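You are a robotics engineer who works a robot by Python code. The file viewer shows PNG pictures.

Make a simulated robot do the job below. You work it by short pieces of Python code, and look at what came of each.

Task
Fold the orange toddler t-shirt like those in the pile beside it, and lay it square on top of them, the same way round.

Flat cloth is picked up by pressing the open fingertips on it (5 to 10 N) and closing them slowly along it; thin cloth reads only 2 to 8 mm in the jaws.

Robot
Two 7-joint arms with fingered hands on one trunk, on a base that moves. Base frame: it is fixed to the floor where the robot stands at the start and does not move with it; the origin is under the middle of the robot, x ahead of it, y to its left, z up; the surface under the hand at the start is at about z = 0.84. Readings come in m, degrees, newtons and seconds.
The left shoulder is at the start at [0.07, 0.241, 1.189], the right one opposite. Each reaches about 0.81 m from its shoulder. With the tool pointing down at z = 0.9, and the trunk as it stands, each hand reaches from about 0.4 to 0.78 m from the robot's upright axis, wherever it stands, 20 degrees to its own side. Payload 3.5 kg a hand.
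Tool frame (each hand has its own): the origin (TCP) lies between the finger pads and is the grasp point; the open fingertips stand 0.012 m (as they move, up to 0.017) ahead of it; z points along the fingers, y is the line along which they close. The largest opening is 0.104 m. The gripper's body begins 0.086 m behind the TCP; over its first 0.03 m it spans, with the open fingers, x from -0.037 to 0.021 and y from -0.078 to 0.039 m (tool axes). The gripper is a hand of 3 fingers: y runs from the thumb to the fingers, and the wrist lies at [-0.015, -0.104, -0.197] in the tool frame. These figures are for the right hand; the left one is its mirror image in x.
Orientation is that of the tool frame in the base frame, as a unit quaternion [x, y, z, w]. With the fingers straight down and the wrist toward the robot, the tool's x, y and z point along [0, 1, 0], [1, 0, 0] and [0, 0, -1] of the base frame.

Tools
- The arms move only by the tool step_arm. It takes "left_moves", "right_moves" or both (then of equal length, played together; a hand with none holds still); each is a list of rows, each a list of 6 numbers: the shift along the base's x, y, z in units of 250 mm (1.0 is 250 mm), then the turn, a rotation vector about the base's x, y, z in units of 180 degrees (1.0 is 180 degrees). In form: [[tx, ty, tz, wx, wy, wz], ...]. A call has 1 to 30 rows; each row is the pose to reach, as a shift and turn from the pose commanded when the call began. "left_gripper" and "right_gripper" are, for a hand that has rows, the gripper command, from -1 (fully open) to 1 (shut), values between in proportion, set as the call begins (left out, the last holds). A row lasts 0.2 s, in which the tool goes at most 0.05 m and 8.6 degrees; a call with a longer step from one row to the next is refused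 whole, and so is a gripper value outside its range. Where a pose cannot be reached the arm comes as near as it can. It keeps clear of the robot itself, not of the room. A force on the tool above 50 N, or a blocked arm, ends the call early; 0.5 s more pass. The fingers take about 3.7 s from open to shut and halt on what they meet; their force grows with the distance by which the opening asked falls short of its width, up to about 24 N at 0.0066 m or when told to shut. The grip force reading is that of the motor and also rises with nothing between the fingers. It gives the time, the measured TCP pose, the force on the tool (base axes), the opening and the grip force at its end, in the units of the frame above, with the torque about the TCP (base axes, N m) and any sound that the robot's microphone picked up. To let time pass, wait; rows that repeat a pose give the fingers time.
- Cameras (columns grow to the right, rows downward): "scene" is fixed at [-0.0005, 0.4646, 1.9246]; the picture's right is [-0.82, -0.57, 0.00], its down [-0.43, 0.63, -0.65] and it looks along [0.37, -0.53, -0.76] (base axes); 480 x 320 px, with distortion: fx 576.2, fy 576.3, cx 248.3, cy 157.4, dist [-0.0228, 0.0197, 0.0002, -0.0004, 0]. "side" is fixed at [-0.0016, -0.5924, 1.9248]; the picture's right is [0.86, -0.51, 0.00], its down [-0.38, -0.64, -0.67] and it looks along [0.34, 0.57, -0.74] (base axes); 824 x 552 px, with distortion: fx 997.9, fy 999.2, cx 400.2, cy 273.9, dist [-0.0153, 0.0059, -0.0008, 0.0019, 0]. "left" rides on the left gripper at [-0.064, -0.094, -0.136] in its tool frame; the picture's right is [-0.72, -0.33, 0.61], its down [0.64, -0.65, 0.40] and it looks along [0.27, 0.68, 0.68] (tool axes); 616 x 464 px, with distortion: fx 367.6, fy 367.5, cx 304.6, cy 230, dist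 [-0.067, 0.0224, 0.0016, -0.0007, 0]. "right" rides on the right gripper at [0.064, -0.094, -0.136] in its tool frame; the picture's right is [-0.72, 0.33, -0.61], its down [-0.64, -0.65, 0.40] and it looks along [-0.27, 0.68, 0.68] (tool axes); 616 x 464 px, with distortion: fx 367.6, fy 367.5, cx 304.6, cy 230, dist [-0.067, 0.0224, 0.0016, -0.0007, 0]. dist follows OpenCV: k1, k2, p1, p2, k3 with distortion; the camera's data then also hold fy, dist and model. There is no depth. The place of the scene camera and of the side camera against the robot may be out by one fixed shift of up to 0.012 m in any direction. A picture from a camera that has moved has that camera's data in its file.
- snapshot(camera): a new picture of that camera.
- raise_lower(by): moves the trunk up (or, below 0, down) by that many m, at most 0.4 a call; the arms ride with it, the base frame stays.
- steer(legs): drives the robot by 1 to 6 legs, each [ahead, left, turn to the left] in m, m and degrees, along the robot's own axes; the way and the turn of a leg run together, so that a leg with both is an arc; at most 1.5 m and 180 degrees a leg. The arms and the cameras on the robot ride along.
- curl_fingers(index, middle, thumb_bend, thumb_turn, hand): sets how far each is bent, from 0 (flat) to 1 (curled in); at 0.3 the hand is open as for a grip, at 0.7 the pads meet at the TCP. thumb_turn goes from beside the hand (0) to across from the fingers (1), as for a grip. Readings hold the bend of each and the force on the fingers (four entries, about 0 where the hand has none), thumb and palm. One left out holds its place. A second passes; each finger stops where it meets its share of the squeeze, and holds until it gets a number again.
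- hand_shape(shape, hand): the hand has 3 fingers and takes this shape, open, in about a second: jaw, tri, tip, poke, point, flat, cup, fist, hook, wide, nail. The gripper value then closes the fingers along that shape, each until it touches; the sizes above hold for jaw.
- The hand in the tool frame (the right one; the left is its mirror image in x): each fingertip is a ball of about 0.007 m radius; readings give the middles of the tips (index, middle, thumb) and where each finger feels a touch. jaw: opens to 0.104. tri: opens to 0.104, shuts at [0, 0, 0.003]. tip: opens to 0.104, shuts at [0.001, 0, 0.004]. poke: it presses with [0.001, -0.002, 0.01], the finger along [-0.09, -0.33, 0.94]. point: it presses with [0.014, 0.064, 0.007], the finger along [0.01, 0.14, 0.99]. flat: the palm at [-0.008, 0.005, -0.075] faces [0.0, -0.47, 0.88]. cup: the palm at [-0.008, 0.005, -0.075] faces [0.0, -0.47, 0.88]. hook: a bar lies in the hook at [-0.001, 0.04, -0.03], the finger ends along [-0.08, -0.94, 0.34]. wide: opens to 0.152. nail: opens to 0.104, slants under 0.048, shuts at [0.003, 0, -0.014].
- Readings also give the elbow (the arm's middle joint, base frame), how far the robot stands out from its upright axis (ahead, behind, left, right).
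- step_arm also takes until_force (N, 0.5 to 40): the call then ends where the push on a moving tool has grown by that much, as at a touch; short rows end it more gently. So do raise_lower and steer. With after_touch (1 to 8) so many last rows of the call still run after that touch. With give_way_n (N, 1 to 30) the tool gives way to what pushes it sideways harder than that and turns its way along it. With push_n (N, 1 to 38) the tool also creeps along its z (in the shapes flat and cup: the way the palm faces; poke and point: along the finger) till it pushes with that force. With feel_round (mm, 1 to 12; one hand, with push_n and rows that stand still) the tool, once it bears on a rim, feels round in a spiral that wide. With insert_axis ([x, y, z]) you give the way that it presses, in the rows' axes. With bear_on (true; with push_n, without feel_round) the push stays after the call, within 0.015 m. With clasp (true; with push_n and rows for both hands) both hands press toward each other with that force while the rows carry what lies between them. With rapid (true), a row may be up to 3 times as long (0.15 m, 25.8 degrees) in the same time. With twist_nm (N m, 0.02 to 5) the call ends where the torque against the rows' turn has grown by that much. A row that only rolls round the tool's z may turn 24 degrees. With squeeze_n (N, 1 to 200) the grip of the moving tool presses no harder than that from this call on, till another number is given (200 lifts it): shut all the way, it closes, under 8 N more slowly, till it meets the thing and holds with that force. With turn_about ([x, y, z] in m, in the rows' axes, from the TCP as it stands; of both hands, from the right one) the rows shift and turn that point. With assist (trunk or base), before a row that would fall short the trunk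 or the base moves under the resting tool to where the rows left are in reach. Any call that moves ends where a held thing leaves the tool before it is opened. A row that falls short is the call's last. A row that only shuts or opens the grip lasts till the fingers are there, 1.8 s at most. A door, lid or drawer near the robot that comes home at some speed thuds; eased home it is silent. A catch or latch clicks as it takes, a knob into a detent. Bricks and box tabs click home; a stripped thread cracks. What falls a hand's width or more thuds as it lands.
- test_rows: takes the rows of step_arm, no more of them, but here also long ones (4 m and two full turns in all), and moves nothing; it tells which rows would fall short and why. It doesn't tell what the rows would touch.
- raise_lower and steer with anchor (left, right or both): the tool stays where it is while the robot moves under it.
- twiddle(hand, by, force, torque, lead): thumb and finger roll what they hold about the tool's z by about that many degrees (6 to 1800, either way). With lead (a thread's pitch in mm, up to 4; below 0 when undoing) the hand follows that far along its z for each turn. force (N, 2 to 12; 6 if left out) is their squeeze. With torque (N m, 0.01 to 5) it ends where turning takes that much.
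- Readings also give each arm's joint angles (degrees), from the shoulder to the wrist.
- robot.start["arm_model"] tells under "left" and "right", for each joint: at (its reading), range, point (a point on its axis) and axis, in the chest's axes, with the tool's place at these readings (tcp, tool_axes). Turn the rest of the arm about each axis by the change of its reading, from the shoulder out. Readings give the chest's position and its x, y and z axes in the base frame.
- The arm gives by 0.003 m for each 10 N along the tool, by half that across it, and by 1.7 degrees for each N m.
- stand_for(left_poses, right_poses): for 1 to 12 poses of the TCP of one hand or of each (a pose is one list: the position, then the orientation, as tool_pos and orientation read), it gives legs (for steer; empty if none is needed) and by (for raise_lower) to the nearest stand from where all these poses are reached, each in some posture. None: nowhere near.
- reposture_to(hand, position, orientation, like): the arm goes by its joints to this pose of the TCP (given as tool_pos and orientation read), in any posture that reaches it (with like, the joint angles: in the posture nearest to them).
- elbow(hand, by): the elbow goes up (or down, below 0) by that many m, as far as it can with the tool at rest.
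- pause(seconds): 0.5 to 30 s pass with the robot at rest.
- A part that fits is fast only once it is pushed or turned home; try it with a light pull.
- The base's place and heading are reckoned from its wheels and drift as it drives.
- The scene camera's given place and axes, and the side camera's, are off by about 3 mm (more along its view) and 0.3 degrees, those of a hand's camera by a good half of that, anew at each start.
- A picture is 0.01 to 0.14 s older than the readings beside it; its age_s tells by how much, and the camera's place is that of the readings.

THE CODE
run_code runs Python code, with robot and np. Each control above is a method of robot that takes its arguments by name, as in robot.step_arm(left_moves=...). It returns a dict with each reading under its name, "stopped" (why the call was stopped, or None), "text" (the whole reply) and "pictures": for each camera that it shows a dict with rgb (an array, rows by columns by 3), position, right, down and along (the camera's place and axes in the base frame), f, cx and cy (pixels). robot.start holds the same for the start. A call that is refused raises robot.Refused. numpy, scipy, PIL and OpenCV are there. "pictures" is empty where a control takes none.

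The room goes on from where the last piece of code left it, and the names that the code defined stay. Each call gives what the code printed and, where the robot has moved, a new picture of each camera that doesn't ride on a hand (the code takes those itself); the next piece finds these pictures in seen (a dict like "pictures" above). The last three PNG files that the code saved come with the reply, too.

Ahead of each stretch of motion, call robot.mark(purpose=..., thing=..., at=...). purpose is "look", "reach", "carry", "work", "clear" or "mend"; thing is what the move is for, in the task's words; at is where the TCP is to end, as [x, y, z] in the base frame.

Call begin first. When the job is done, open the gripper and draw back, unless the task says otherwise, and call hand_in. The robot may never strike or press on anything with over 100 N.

Request:
begin()

```text
The code runs in /workdir/runs/start0.
clock: 0.0
left_tool_pos: [0.4777, 0.1877, 1.1498]
left_orientation: [0.707, 0.707, 0.0, 0.0]
left_contact_force: [0.0, 0.0, 0.0]
left_moment: [0.0, 0.0, 0.0]
left_opening: 0.1037
left_gripper_force: 0.0
left_shape: jaw
left_bend: [0.3, 0.3, 0.3, 0.97]
left_finger forces: [0.0, 0.1, 0.0, 0.0, 0.1, 0.0]
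left_fingertips: [[-0.0062, 0.0583, 0.0032], [0.0106, 0.0591, 0.0034], [0.0, -0.0584, 0.0017]]
left_joint angles: [109.8, 48.2, -71.2, 119.1, 75.3, -97.5, 67.2]
left_elbow: [0.2839, 0.447, 1.244]
right_tool_pos: [0.486, -0.3069, 1.1475]
right_orientation: [0.708, 0.707, 0.0, 0.0]
right_contact_force: [0.0, 0.0, 0.0]
right_moment: [0.0, 0.0, 0.0]
right_opening: 0.1035
right_gripper_force: 0.0
right_shape: jaw
right_bend: [0.3, 0.3, 0.3, 0.97]
right_finger forces: [0.1, 0.0, 0.0, 0.0, 0.0, 0.0]
right_fingertips: [[0.0056, 0.0583, 0.0026], [-0.011, 0.0589, 0.0032], [-0.0001, -0.0593, 0.0025]]
right_joint angles: [93.8, 63.5, -52.6, 115.8, 74.2, -96.8, 45.5]
right_elbow: [0.226, -0.5, 1.196]
trunk travel left (down, up): [-0.286, 0.468]
robot x, y, heading: [0.0019, -0.0002, -0.2]
stands out: [0.56, 0.24, 0.52, 0.57]
chest position: [0.0499, -0.0, 1.1922]
chest axes: [[0.9903, 0.0, -0.1386], [0.0, 1.0, 0.0], [0.1386, 0.0, 0.9903]]
at 0 s; pictures: scene, side
```

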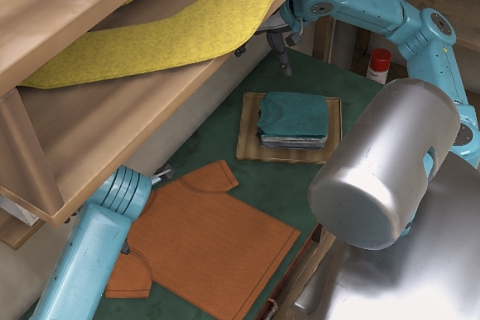

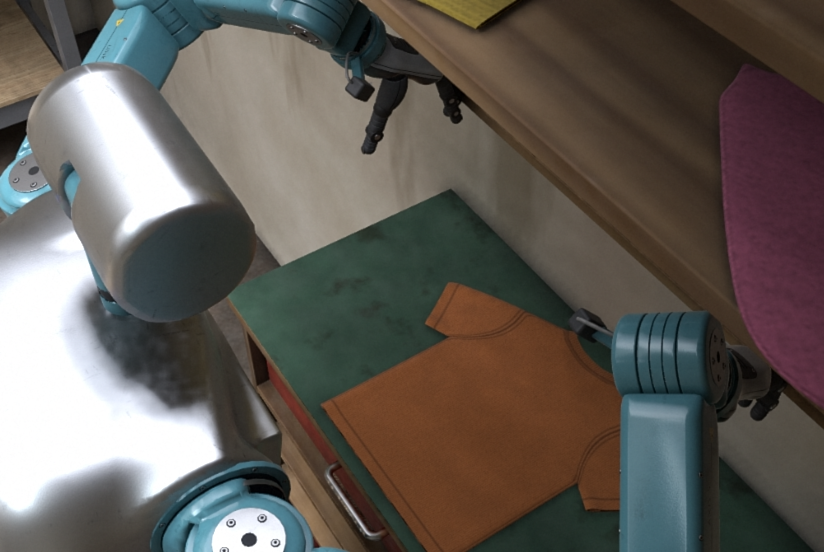

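```python
from PIL import Image
import cv2, json
print(robot.start.keys())
print(robot.start['arm_model'])
P={}
for c in ['scene','side','left','right']:
    r=robot.snapshot(camera=c)
    p=r['pictures'][c]; P[c]=p
    print(c,{k:v for k,v in p.items() if k!='rgb'})
def save(p,name,s=1):
    im=Image.fromarray(p['rgb'] if isinstance(p,dict) else p)
    if s!=1: im=im.resize((int(im.width*s),int(im.height*s)),Image.LANCZOS)
    im.save(name)
save(P['scene'],'scene.png',3)
save(P['left'],'left.png',2)
save(P['right'],'right.png',2)
```

```text
dict_keys(['stopped', 'text', 'clock', 'left_tool_pos', 'left_orientation', 'left_contact_force', 'left_moment', 'left_opening', 'left_gripper_force', 'left_shape', 'left_bend', 'left_finger forces', 'left_fingertips', 'left_joint angles', 'left_elbow', 'right_tool_pos', 'right_orientation', 'right_contact_force', 'right_moment', 'right_opening', 'right_gripper_force', 'right_shape', 'right_bend', 'right_finger forces', 'right_fingertips', 'right_joint angles', 'right_elbow', 'trunk travel left (down, up)', 'robot x, y, heading', 'stands out', 'chest position', 'chest axes', 'pictures', 'arm_model'])
{'left': {'at': [109.8, 48.2, -71.23, 119.05, 75.31, -97.5, 67.18], 'range': [[-66.0, 170.0], [-23.0, 147.0], [-147.0, 147.0], [2.0, 144.0], [-164.0, 164.0], [-115.0, 115.0], [-172.0, 172.0]], 'point': [[0.02, 0.1735, 0.0], [0.02, 0.2405, 0.0], [0.0767, 0.308, 0.0204], [0.2251, 0.4472, 0.0837], [0.2647, 0.3757, 0.1293], [0.2989, 0.2028, 0.1983], [0.3377, 0.2028, 0.1593]], 'axis': [[0.0, -1.0, 0.0], [-0.3388, 0.0, 0.9409], [-0.6272, -0.7454, -0.2258], [0.5465, -0.2145, -0.8095], [-0.1806, 0.9137, -0.3641], [-0.6524, -0.3883, -0.6508], [-0.7061, -0.0004, 0.7081]], 'slides': [False, False, False, False, False, False, False], 'tcp': [0.4295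, 0.1877, 0.0173], 'tool_axes': [[-0.0006, 1.0, -0.0001], [0.9905, 0.0006, 0.1378], [0.1378, 0.0, -0.9905]]}, 'right': {'at': [93.82, 63.5, -52.6, 115.77, 74.21, -96.81, 45.54], 'range': [[-66.0, 170.0], [-23.0, 147.0], [-147.0, 147.0], [2.0, 144.0], [-164.0, 164.0], [-115.0, 115.0], [-172.0, 172.0]], 'point': [[0.02, -0.1735, 0.0], [0.02, -0.2405, 0.0], [0.0603, -0.3215, 0.0027], [0.1735, -0.5003, 0.0277], [0.2298, -0.4559, 0.0879], [0.3072, -0.3218, 0.1969], [0.3461, -0.3219, 0.158]], 'axis': [[0.0, -1.0, 0.0], [0.0667, 0.0, -0.9978], [0.4451, -0.895, 0.0297], [-0.5954, -0.271, 0.7564], [0.4088, 0.7082, 0.5756], [0.5036, -0.701, 0.5049], [0.7073, -0.0012, -0.707]], 'slides': [False, False, False, False, False, False, False], 'tcp': [0.4381, -0.3069, 0.0161], 'tool_axes': [[0.0015, 1.0, -0.0002], [0.9902, -0.0014, 0.1394], [0.1394, -0.0004, -0.9902]]}}
scene {'position': array([-5.0000e-04,  4.6460e-01,  1.9246e+00]), 'right': array([-0.8247, -0.5655,  0.    ]), 'down': array([-0.4309,  0.6285, -0.6476]), 'along': array([ 0.3662, -0.5341, -0.762 ]), 'f': 576.2, 'cx': 248.3, 'cy': 157.4, 'fy': 576.3, 'dist': array([-0.0228,  0.0197,  0.0002, -0.0004,  0.    ]), 'model': 'radial', 'age_s': 0.088}
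side {'position': array([-1.6000e-03, -5.9240e-01,  1.9248e+00]), 'right': array([ 0.8577, -0.5142,  0.    ]), 'down': array([-0.3825, -0.638 , -0.6683]), 'along': array([ 0.3437,  0.5732, -0.7439]), 'f': 997.9, 'cx': 400.2, 'cy': 273.9, 'fy': 999.2, 'dist': array([-0.0153,  0.0059, -0.0008,  0.0019,  0.    ]), 'model': 'radial', 'age_s': 0.053}
left {'position': array([0.3832, 0.1242, 1.2849]), 'right': array([-0.3266, -0.7186, -0.6139]), 'down': array([-0.6527,  0.6413, -0.4034]), 'along': array([ 0.6836,  0.269 , -0.6784]), 'f': 367.6, 'cx': 304.6, 'cy': 230.0, 'fy': 367.5, 'dist': array([-0.067 ,  0.0224,  0.0016, -0.0007,  0.    ]), 'model': 'radial', 'age_s': 0.027}
right {'position': array([ 0.3912, -0.2431,  1.2828]), 'right': array([ 0.3235, -0.7205,  0.6135]), 'down': array([-0.6537, -0.6389, -0.4057]), 'along': array([ 0.6841, -0.2698, -0.6776]), 'f': 367.6, 'cx': 304.6, 'cy': 230.0, 'fy': 367.5, 'dist': array([-0.067 ,  0.0224,  0.0016, -0.0007,  0.    ]), 'model': 'radial', 'age_s': 0.047}
at 0 s; pictures: scene.png, left.png, right.png
```

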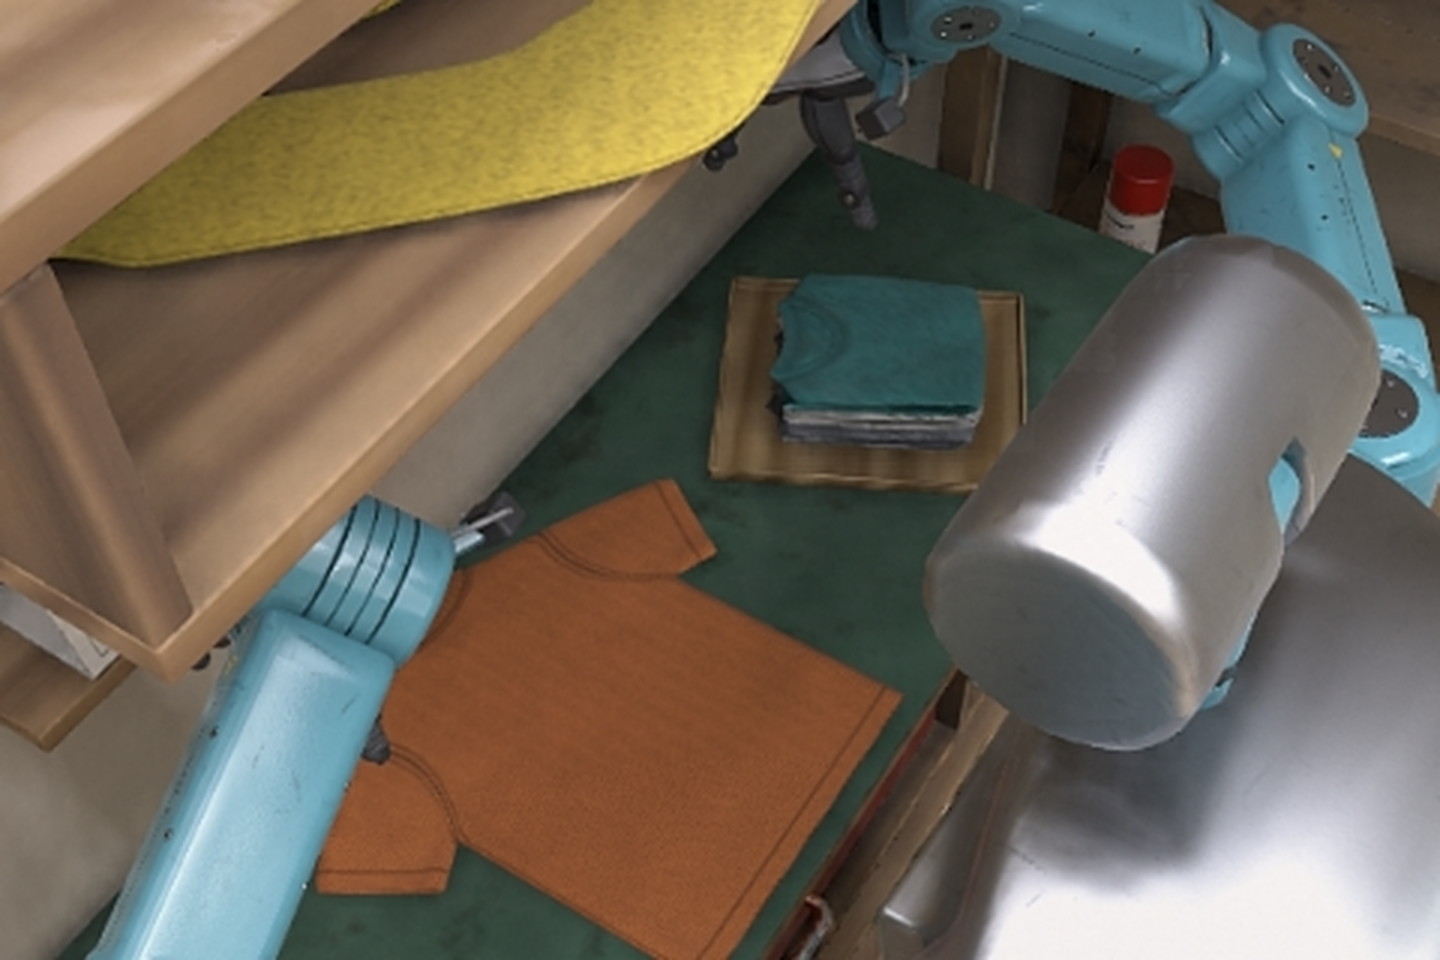

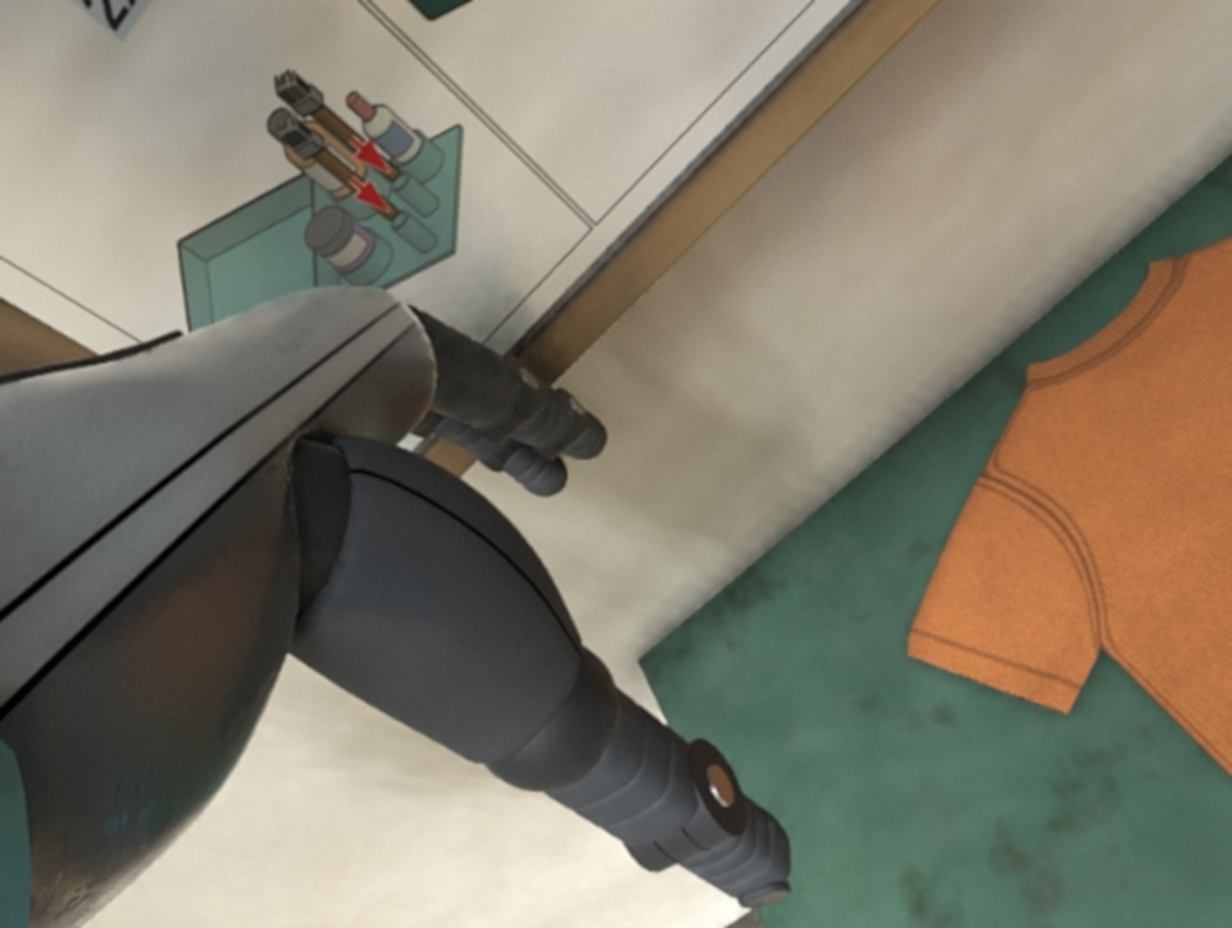

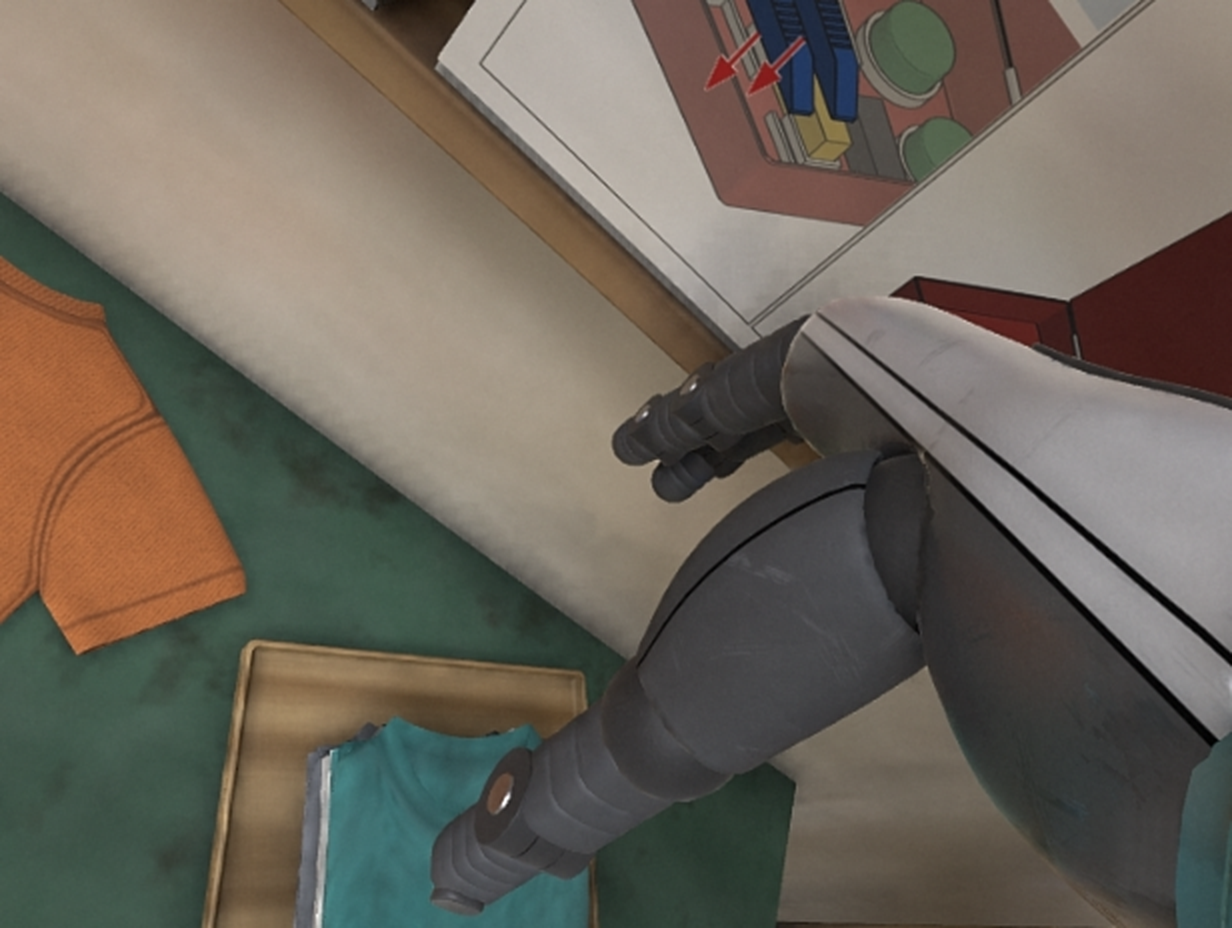

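```python
def KD(p):
    return np.array([[p['f'],0,p['cx']],[0,p['fy'],p['cy']],[0,0,1.]]),np.array(p['dist'],float)
def Rm(p):
    return np.array([p['right'],p['down'],p['along']],float)
def proj(p,X):
    X=np.atleast_2d(np.array(X,float))
    K,D=KD(p)
    c=(X-p['position'])@Rm(p).T
    x=c[:,0]/c[:,2]; y=c[:,1]/c[:,2]
    r2=x*x+y*y
    k1,k2,p1,p2,k3=D
    f=1+k1*r2+k2*r2*r2+k3*r2**3
    xd=x*f+2*p1*x*y+p2*(r2+2*x*x); yd=y*f+p1*(r2+2*y*y)+2*p2*x*y
    uv=np.stack([K[0,0]*xd+K[0,2],K[1,1]*yd+K[1,2]],1)
    uv[(c[:,2]<=0.01)|(r2>2.5)]=-1e4
    return uv
def ray(p,uv):
    K,D=KD(p)
    n=cv2.undistortPoints(np.array(uv,float).reshape(-1,1,2),K,D).reshape(-1,2)
    d=np.c_[n,np.ones(len(n))]@Rm(p)
    return d/np.linalg.norm(d,axis=1,keepdims=True)
def unp(p,uv,z=0.84):
    d=ray(p,uv); t=(z-p['position'][2])/d[:,2]
    return p['position']+d*t[:,None]
def tri(obs):
    A=np.zeros((3,3));b=np.zeros(3);L=[]
    for p,uv in obs:
        d=ray(p,[uv])[0];M=np.eye(3)-np.outer(d,d);A+=M;b+=M@p['position'];L.append((M,p['position']))
    X=np.linalg.solve(A,b)
    return X,[np.linalg.norm(M@(X-o)) for M,o in L]
def top(p,z=0.84,xr=(0.2,0.85),yr=(-0.65,0.5),res=0.001,grid=0.05):
    xs=np.arange(xr[1],xr[0],-res); ys=np.arange(yr[1],yr[0],-res)
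    Y,X=np.meshgrid(ys,xs)
    uv=proj(p,np.c_[X.ravel(),Y.ravel(),np.full(X.size,z)]).astype(np.float32)
    im=cv2.remap(p['rgb'],uv[:,0].reshape(X.shape),uv[:,1].reshape(X.shape),cv2.INTER_CUBIC)
    im=np.ascontiguousarray(im)
    if grid:
        ov=im.copy()
        for x in np.arange(np.ceil(xr[0]/grid)*grid,xr[1],grid):
            r=int(round((xr[1]-x)/res)); cv2.line(ov,(0,r),(im.shape[1],r),(255,255,255),1)
        for y in np.arange(np.ceil(yr[0]/grid)*grid,yr[1],grid):
            c=int(round((yr[1]-y)/res)); cv2.line(ov,(c,0),(c,im.shape[0]),(255,255,255),1)
        im=cv2.addWeighted(ov,0.25,im,0.75,0)
        for x in np.arange(np.ceil(xr[0]/grid)*grid,xr[1],grid):
            r=int(round((xr[1]-x)/res)); cv2.putText(im,'%.2f'%x,(0,r),0,0.4,(255,255,0),1)
        for y in np.arange(np.ceil(yr[0]/grid)*grid,yr[1],grid):
            c=int(round((yr[1]-y)/res)); cv2.putText(im,'%.2f'%y,(c-15,12),0,0.4,(255,255,0),1)
    return im
save(top(P['scene']),'a.png');save(top(P['side']),'b.png')
save(np.maximum(top(P['left'])*(np.arange(1150)[None,:,None]<520),top(P['right'])*(np.arange(1150)[None,:,None]>=520)).astype(np.uint8),'c.png')
```

```text
at 0 s; pictures: a.png, b.png, c.png
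```

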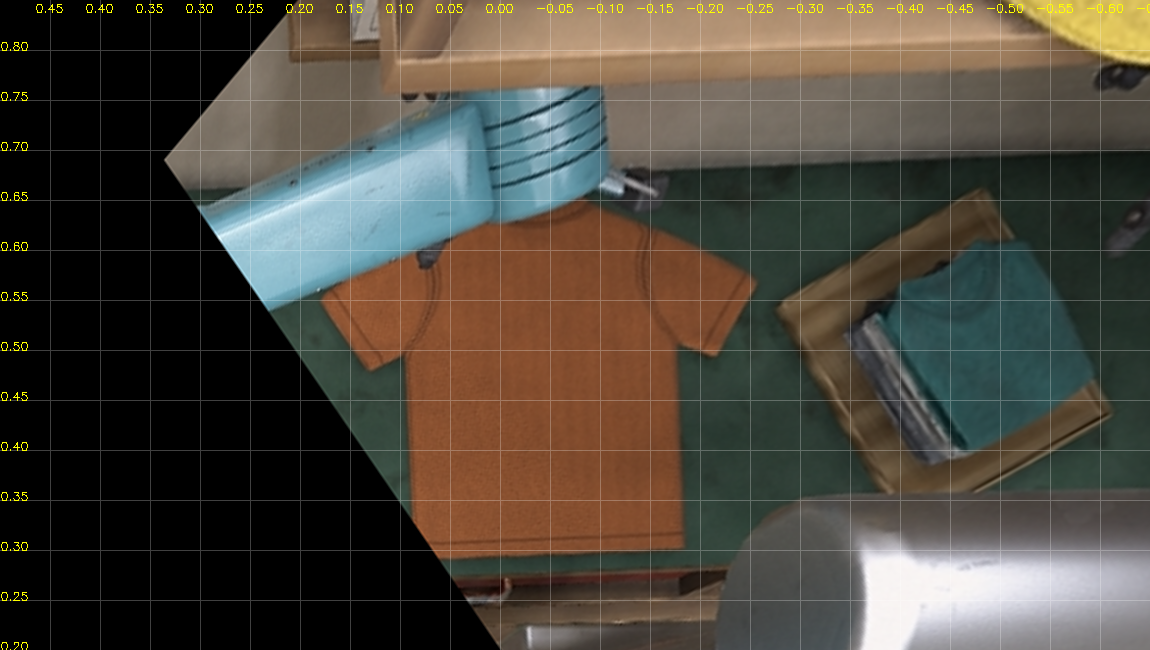

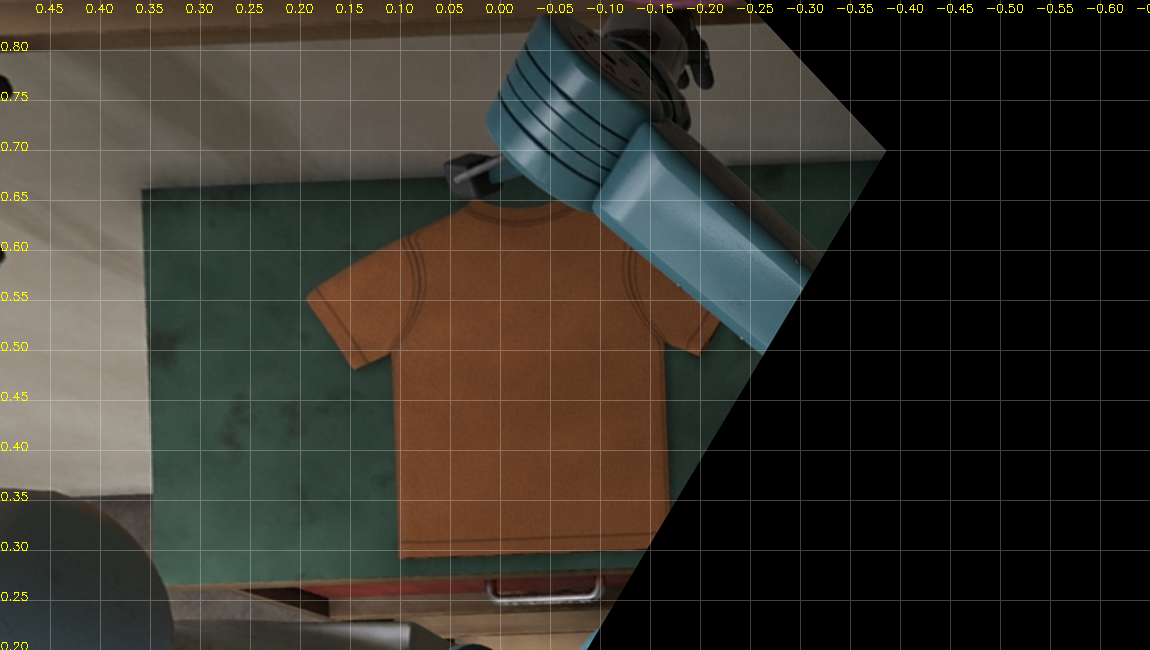

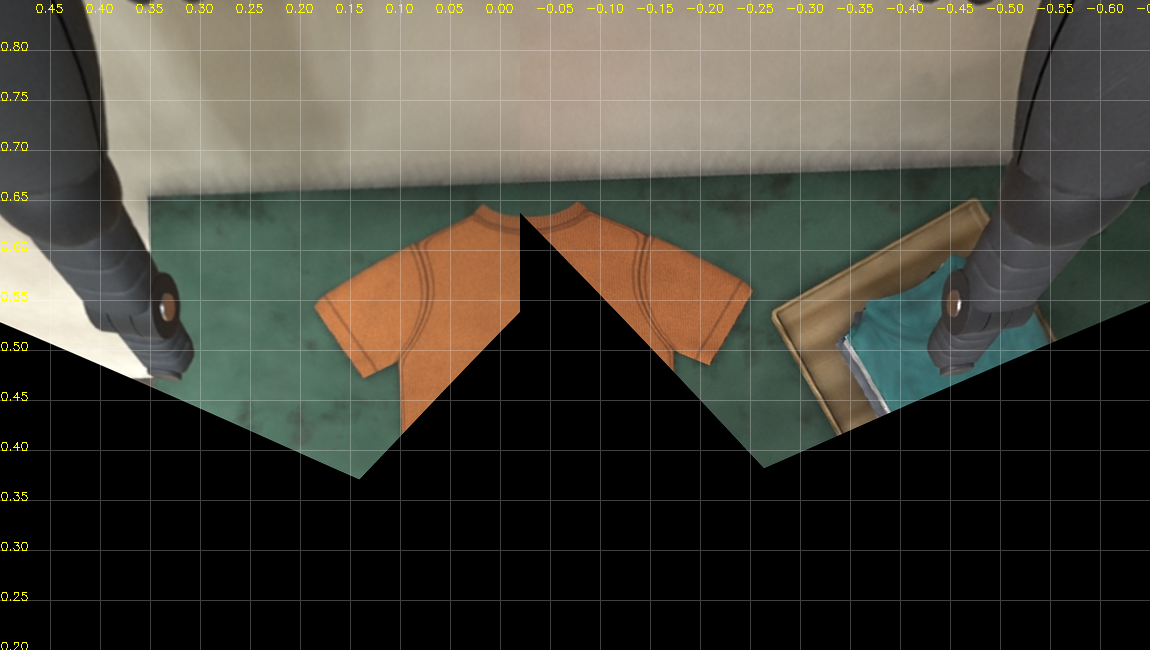

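```python
def crop(p,x0,y0,x1,y1,s,name,gam=1.0):
    a=p['rgb'] if isinstance(p,dict) else p
    a=(255*(a/255.)**gam).astype(np.uint8)
    im=Image.fromarray(a[y0:y1,x0:x1]).resize(((x1-x0)*s,(y1-y0)*s),Image.BICUBIC)
    im.save(name)
def avg(c,n=8):
    ps=[robot.snapshot(camera=c)['pictures'][c] for i in range(n)]
    p=dict(ps[-1]); p['rgb']=np.mean([q['rgb'].astype(float) for q in ps],0).round().astype(np.uint8)
    return p
for c in P: P[c]=avg(c)
crop(P['scene'],230,80,350,175,11,'a.png',0.7)
crop(P['right'],90,300,320,464,6,'b.png',0.8)
crop(P['side'],300,260,680,552,4,'c.png',0.8)
```

```text
at 0 s; pictures: a.png, b.png, c.png
```

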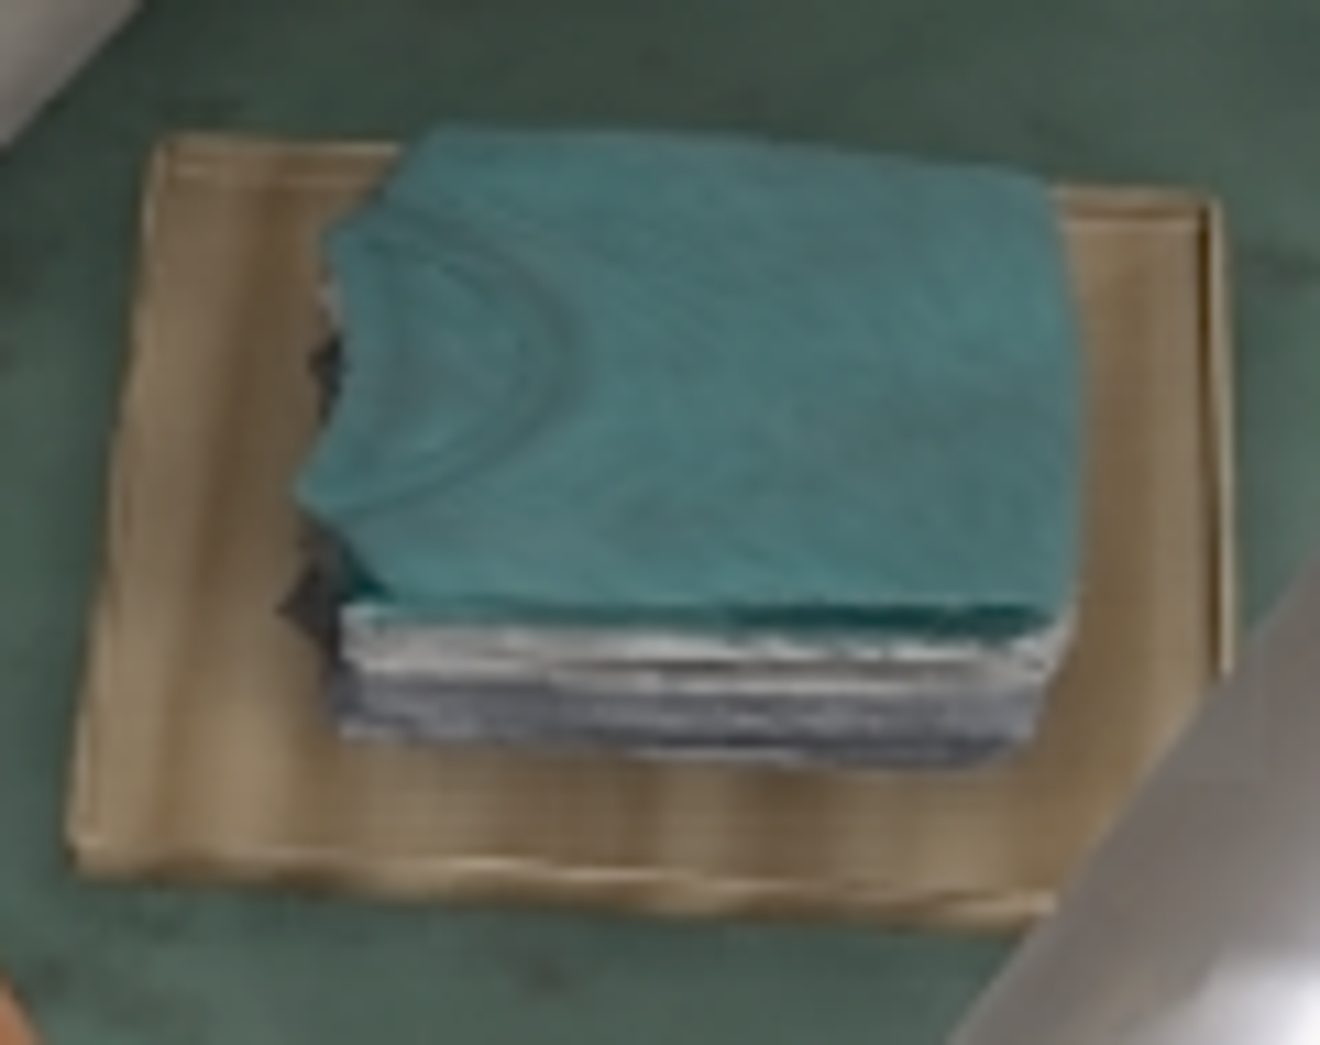

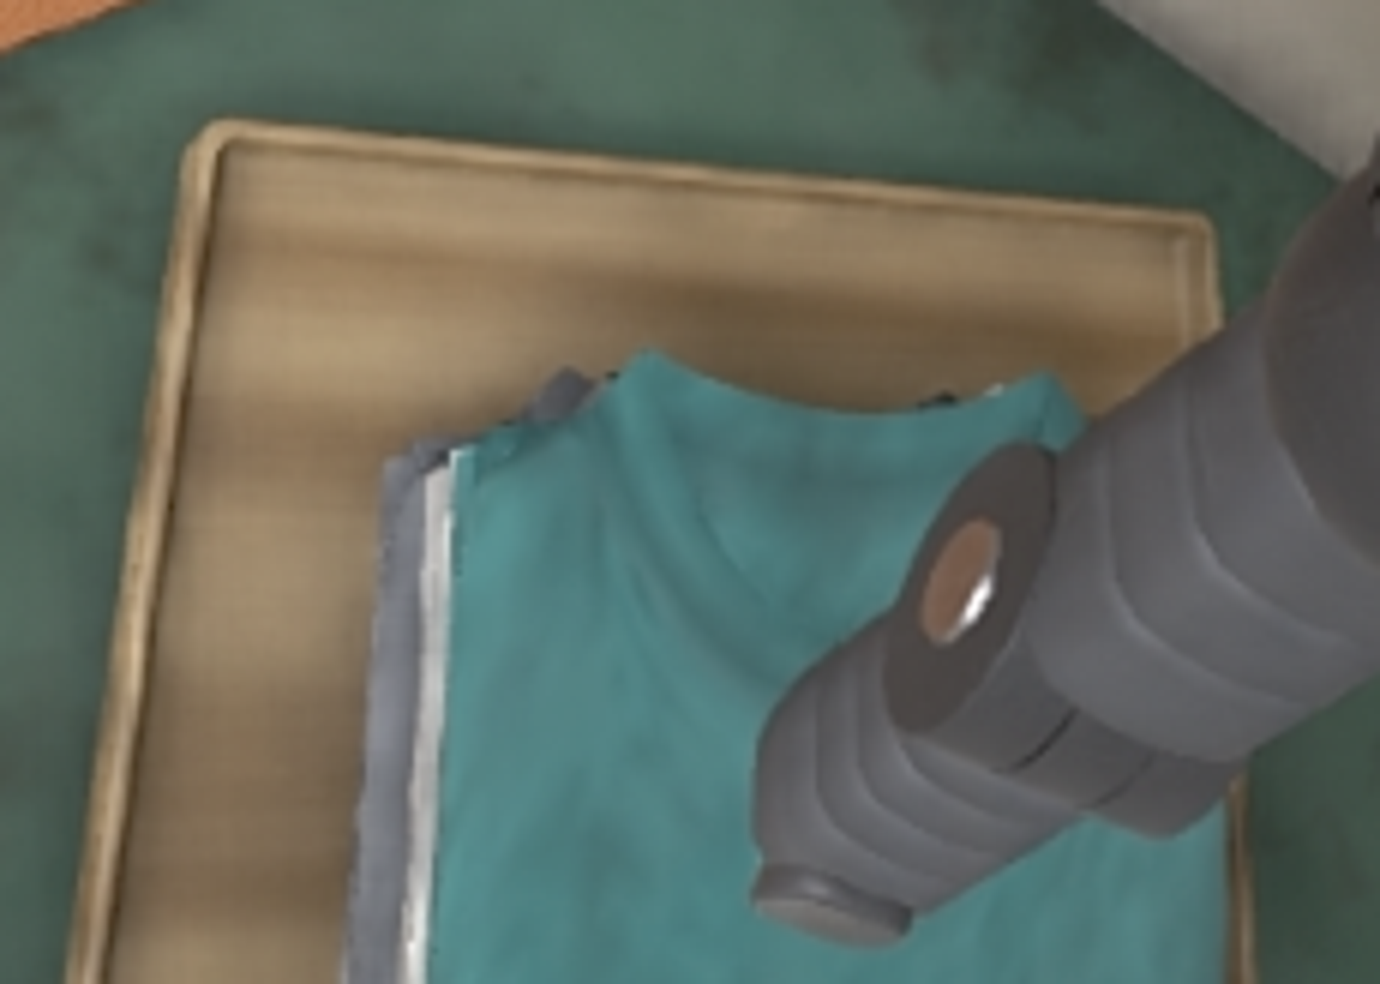

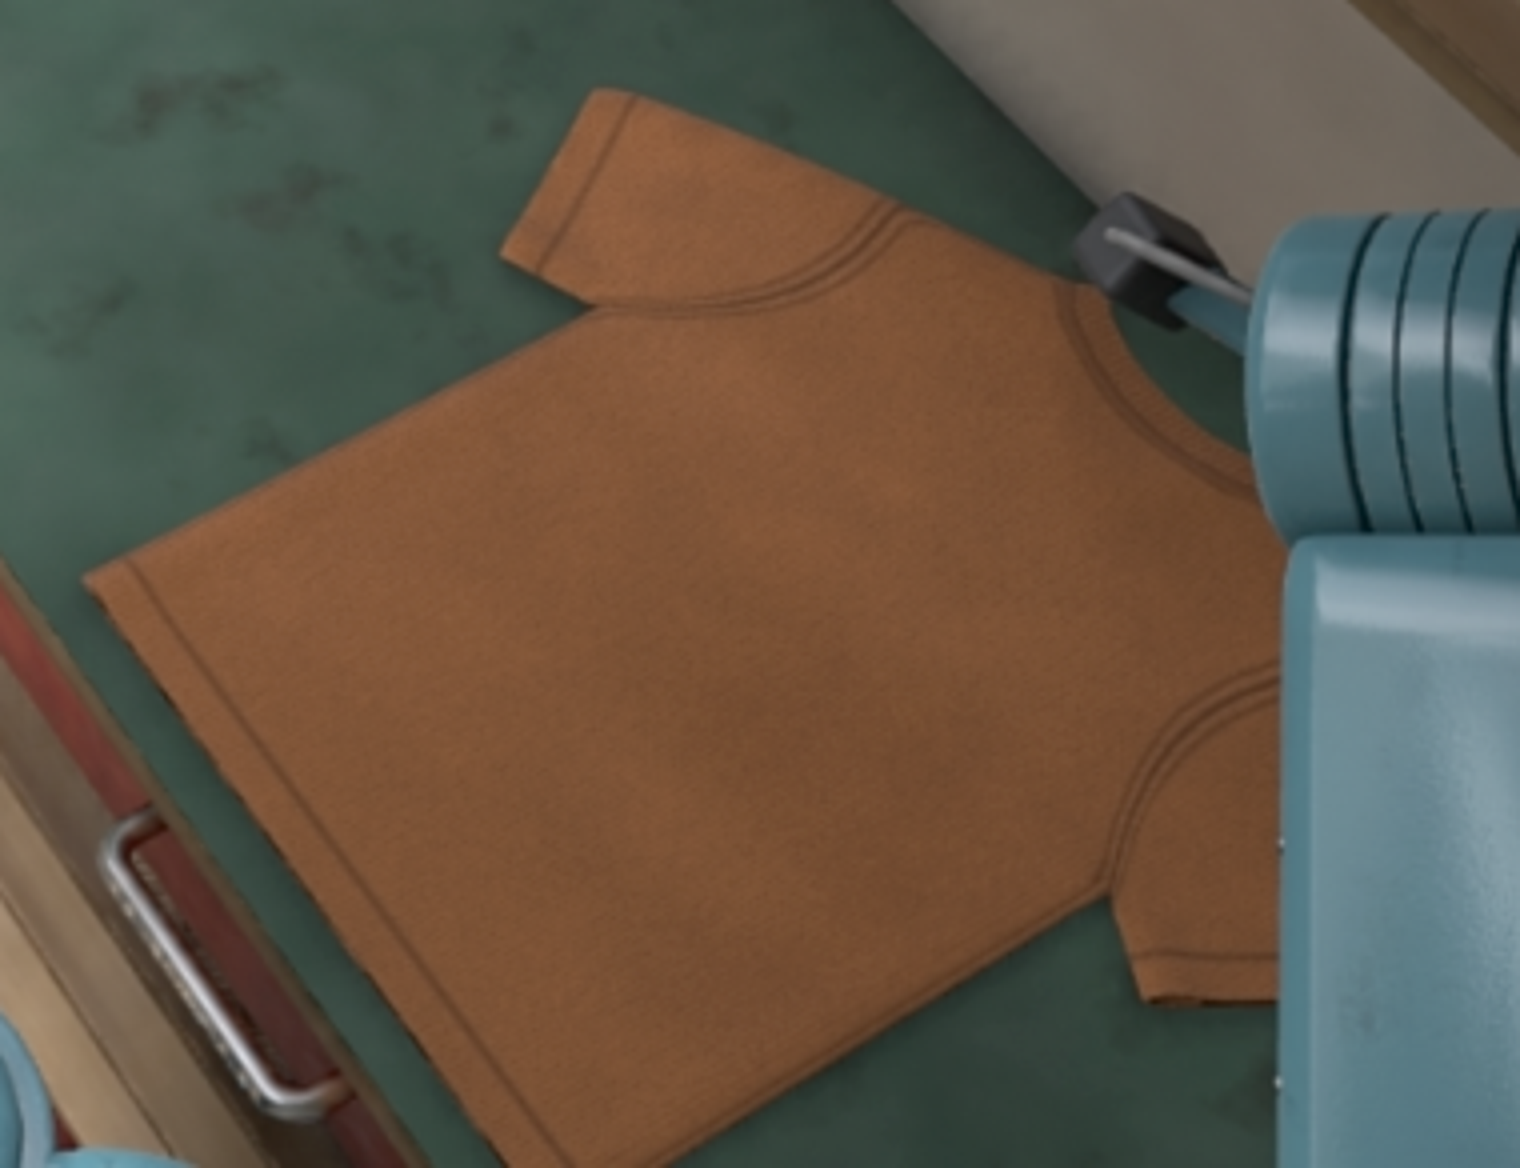

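```python
def px(u,v,s,x0=0,y0=0): return ((u+0.5)/s-0.5+x0,(v+0.5)/s-0.5+y0)
S,D,L,R=P['scene'],P['side'],P['left'],P['right']
sd=lambda u,v:(D,px(u,v,4,300,260)); sc=lambda u,v:(S,px(u,v,3)); lf=lambda u,v:(L,px(u,v,2)); rt=lambda u,v:(R,px(u,v,2))
pts={'Lsl_top':[sd(597,90),sc(317,892),lf(908,652)],'Lsl_bot':[sd(500,255),sc(446,892),lf(1068,712)],'Lpit':[sd(597,308),sc(460,843),lf(1102,650)],
'Rpit':[sd(1110,888),sc(680,576),rt(39,592)],'Rsl_bot':[sd(1143,1001),sc(717,553),rt(78,654)],'Rsl_top':[sc(672,480),rt(245,592)],'colR':[lf(1150,262),rt(103,305)]}
np.set_printoptions(precision=4,suppress=True,linewidth=160)
for k,o in pts.items():
    X,e=tri(o); print(k,X,np.round(e,4))
    for z in (0.843,):
        print('    ',[unp(p,[uv],z)[0][:2] for p,uv in o])
s2=lambda u,v:(S,px(u,v,11,230,80)); r2=lambda u,v:(R,px(u,v,6,90,300))
for k,o in {'cL':[s2(297,490),r2(648,348)],'cR':[s2(325,238),r2(1048,370)],'trayFL':[s2(70,845),r2(205,130)],'trayFR':[s2(160,138),r2(1208,215)],'grey':[s2(278,608),r2(570,368)]}.items():
    print(k,tri(o))
# shelf edge: plane intersection
def plane(p,a,b):
    d=ray(p,[a,b]); n=np.cross(d[0],d[1]); n/=np.linalg.norm(n); return n,n@p['position']
n1,c1=plane(S,px(172,680,3),px(850,10,3)); n2,c2=plane(D,(362,0),(824,432))
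for y in (-0.4,0,0.3):
    print('shelf lower edge',y,np.linalg.solve(np.array([n1,n2,[0,1,0]]),[c1,c2,y]))
save(P['side'],'a.png',2)
```

```text
Lsl_top [0.5427 0.1835 0.8535] [0.0022 0.0007 0.0027]
     [array([0.5504, 0.1913]), array([0.5486, 0.1811]), array([0.5436, 0.1848])]
Lsl_bot [0.4711 0.1352 0.8564] [0.0026 0.0009 0.0018]
     [array([0.4798, 0.1442]), array([0.476 , 0.1311]), array([0.4721, 0.1361])]
Lpit [0.4881 0.1015 0.8528] [0.0034 0.0009 0.0036]
     [array([0.4961, 0.107 ]), array([0.4924, 0.0973]), array([0.4874, 0.1032])]
Rpit [ 0.4984 -0.1729  0.8547] [0.005  0.0023 0.005 ]
     [array([ 0.5083, -0.1645]), array([ 0.5021, -0.1774]), array([ 0.4987, -0.1756])]
Rsl_bot [ 0.4853 -0.207   0.8549] [0.0029 0.002  0.0044]
     [array([ 0.4931, -0.2003]), array([ 0.4913, -0.2124]), array([ 0.485 , -0.2096])]
Rsl_top [ 0.5606 -0.2518  0.8451] [0.0031 0.0031]
     [array([ 0.565 , -0.2533]), array([ 0.5581, -0.2525])]
colR [ 0.6525 -0.0762  0.8347] [0.0001 0.0001]
     [array([ 0.6475, -0.0725]), array([ 0.6478, -0.0792])]
cL (array([ 0.5293, -0.3484,  0.9067]), [np.float64(0.0029170302681549233), np.float64(0.002917030268154925)])
cR (array([ 0.5712, -0.4225,  0.9015]), [np.float64(0.0030521652863831567), np.float64(0.0030521652863831437)])
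trayFL (array([ 0.5352, -0.2697,  0.8569]), [np.float64(0.003911857756242001), np.float64(0.00391185775624204)])
trayFR (array([ 0.6482, -0.4667,  0.8563]), [np.float64(0.0039241960135538625), np.float64(0.0039241960135538104)])
grey (array([ 0.5336, -0.3488,  0.865 ]), [np.float64(0.0034452733699022503), np.float64(0.003445273369902127)])
shelf lower edge -0.4 [ 0.3454 -0.4     1.4679]
shelf lower edge 0 [0.2722 0.     1.5534]
shelf lower edge 0.3 [0.2172 0.3    1.6175]
at 0 s; pictures: a.png
```

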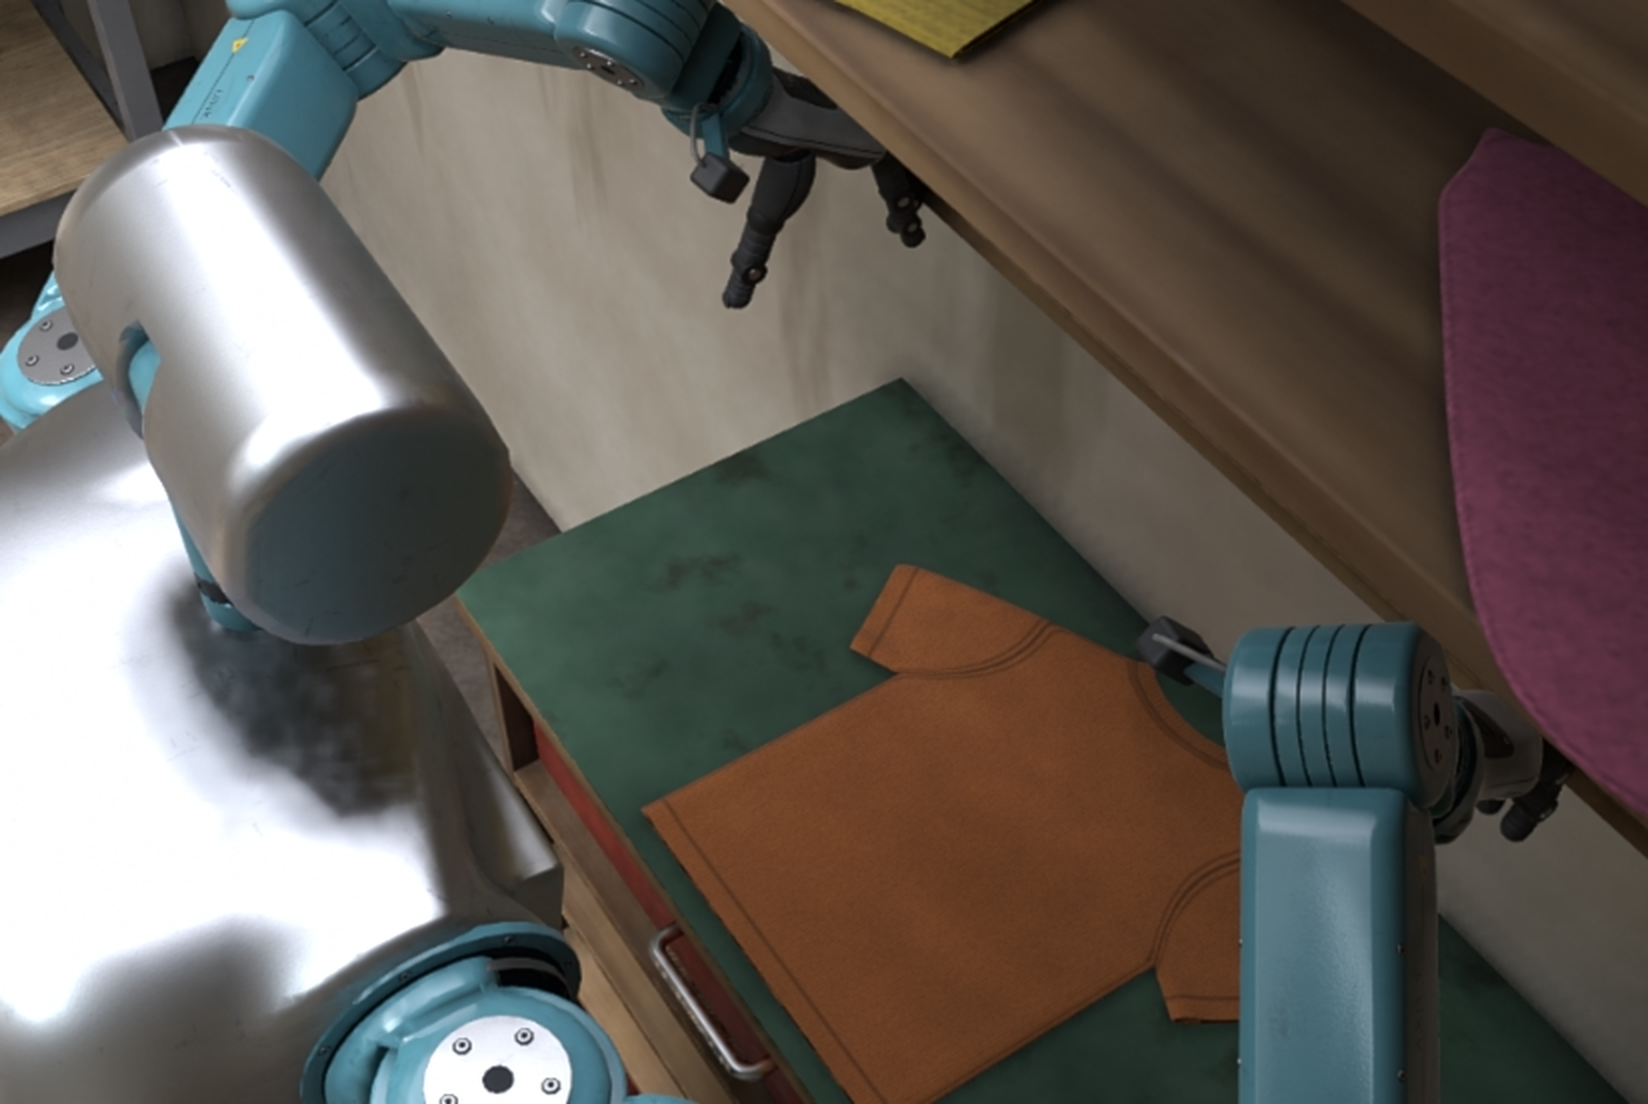

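```python
a=top(S,z=0.905,xr=(0.3,0.65),yr=(-0.6,-0.25),res=0.0005); b=top(R,z=0.90,xr=(0.3,0.65),yr=(-0.6,-0.25),res=0.0005)
save(np.hstack([a,b]),'a.png')
crop(S,0,150,130,320,7,'b.png',0.7)
crop(S,250,0,480,170,6,'c.png',0.6)
# ledge planes from hand cameras
for nm,p,a_,b_ in [('L low',L,px(560,380,2),px(940,0,2)),('L up',L,px(520,355,2),px(865,0,2)),('R low',R,px(280,0,2),px(700,372,2)),('R up',R,px(365,0,2),px(735,350,2))]:
    n,c=plane(p,a_,b_)
    d=ray(S,[px(50,750,3)])[0]; t=(c-n@S['position'])/(n@d)
    print(nm,S['position']+t*d,[ (x,round((c-n[0]*x-n[1]*p['position'][1])/n[2],3)) for x in (0.60,0.62,0.64,0.66)])
print('table right far',unp(S,[px(860,145,3),px(1150,255,3)],0.845))
for z in (1.25,1.3,1.35,1.4):
    print(z,unp(S,[px(172,680,3),px(850,10,3)],z).round(3).tolist(),unp(D,[px(860,135,2),px(1648,850,2)],z).round(3).tolist())
```

```text
L low [0.5719 0.2785 1.1378] [(0.6, np.float64(1.122)), (0.62, np.float64(1.107)), (0.64, np.float64(1.092)), (0.66, np.float64(1.077))]
L up [0.5467 0.2867 1.1724] [(0.6, np.float64(1.142)), (0.62, np.float64(1.129)), (0.64, np.float64(1.116)), (0.66, np.float64(1.103))]
R low [0.5817 0.2753 1.1244] [(0.6, np.float64(1.136)), (0.62, np.float64(1.121)), (0.64, np.float64(1.107)), (0.66, np.float64(1.093))]
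R up [0.5446 0.2874 1.1754] [(0.6, np.float64(1.154)), (0.62, np.float64(1.141)), (0.64, np.float64(1.129)), (0.66, np.float64(1.117))]
table right far [[ 0.6645 -0.7028  0.845 ]
 [ 0.3607 -0.7196  0.845 ]]
1.25 [[0.473, 0.247, 1.25], [0.495, -0.381, 1.25]] [[0.498, 0.176, 1.25], [0.517, -0.386, 1.25]]
1.3 [[0.438, 0.263, 1.3], [0.458, -0.318, 1.3]] [[0.461, 0.119, 1.3], [0.479, -0.401, 1.3]]
1.35 [[0.403, 0.279, 1.35], [0.422, -0.255, 1.35]] [[0.424, 0.062, 1.35], [0.441, -0.417, 1.35]]
1.4 [[0.367, 0.296, 1.4], [0.385, -0.193, 1.4]] [[0.387, 0.005, 1.4], [0.402, -0.432, 1.4]]
at 0 s; pictures: a.png, b.png, c.png
```

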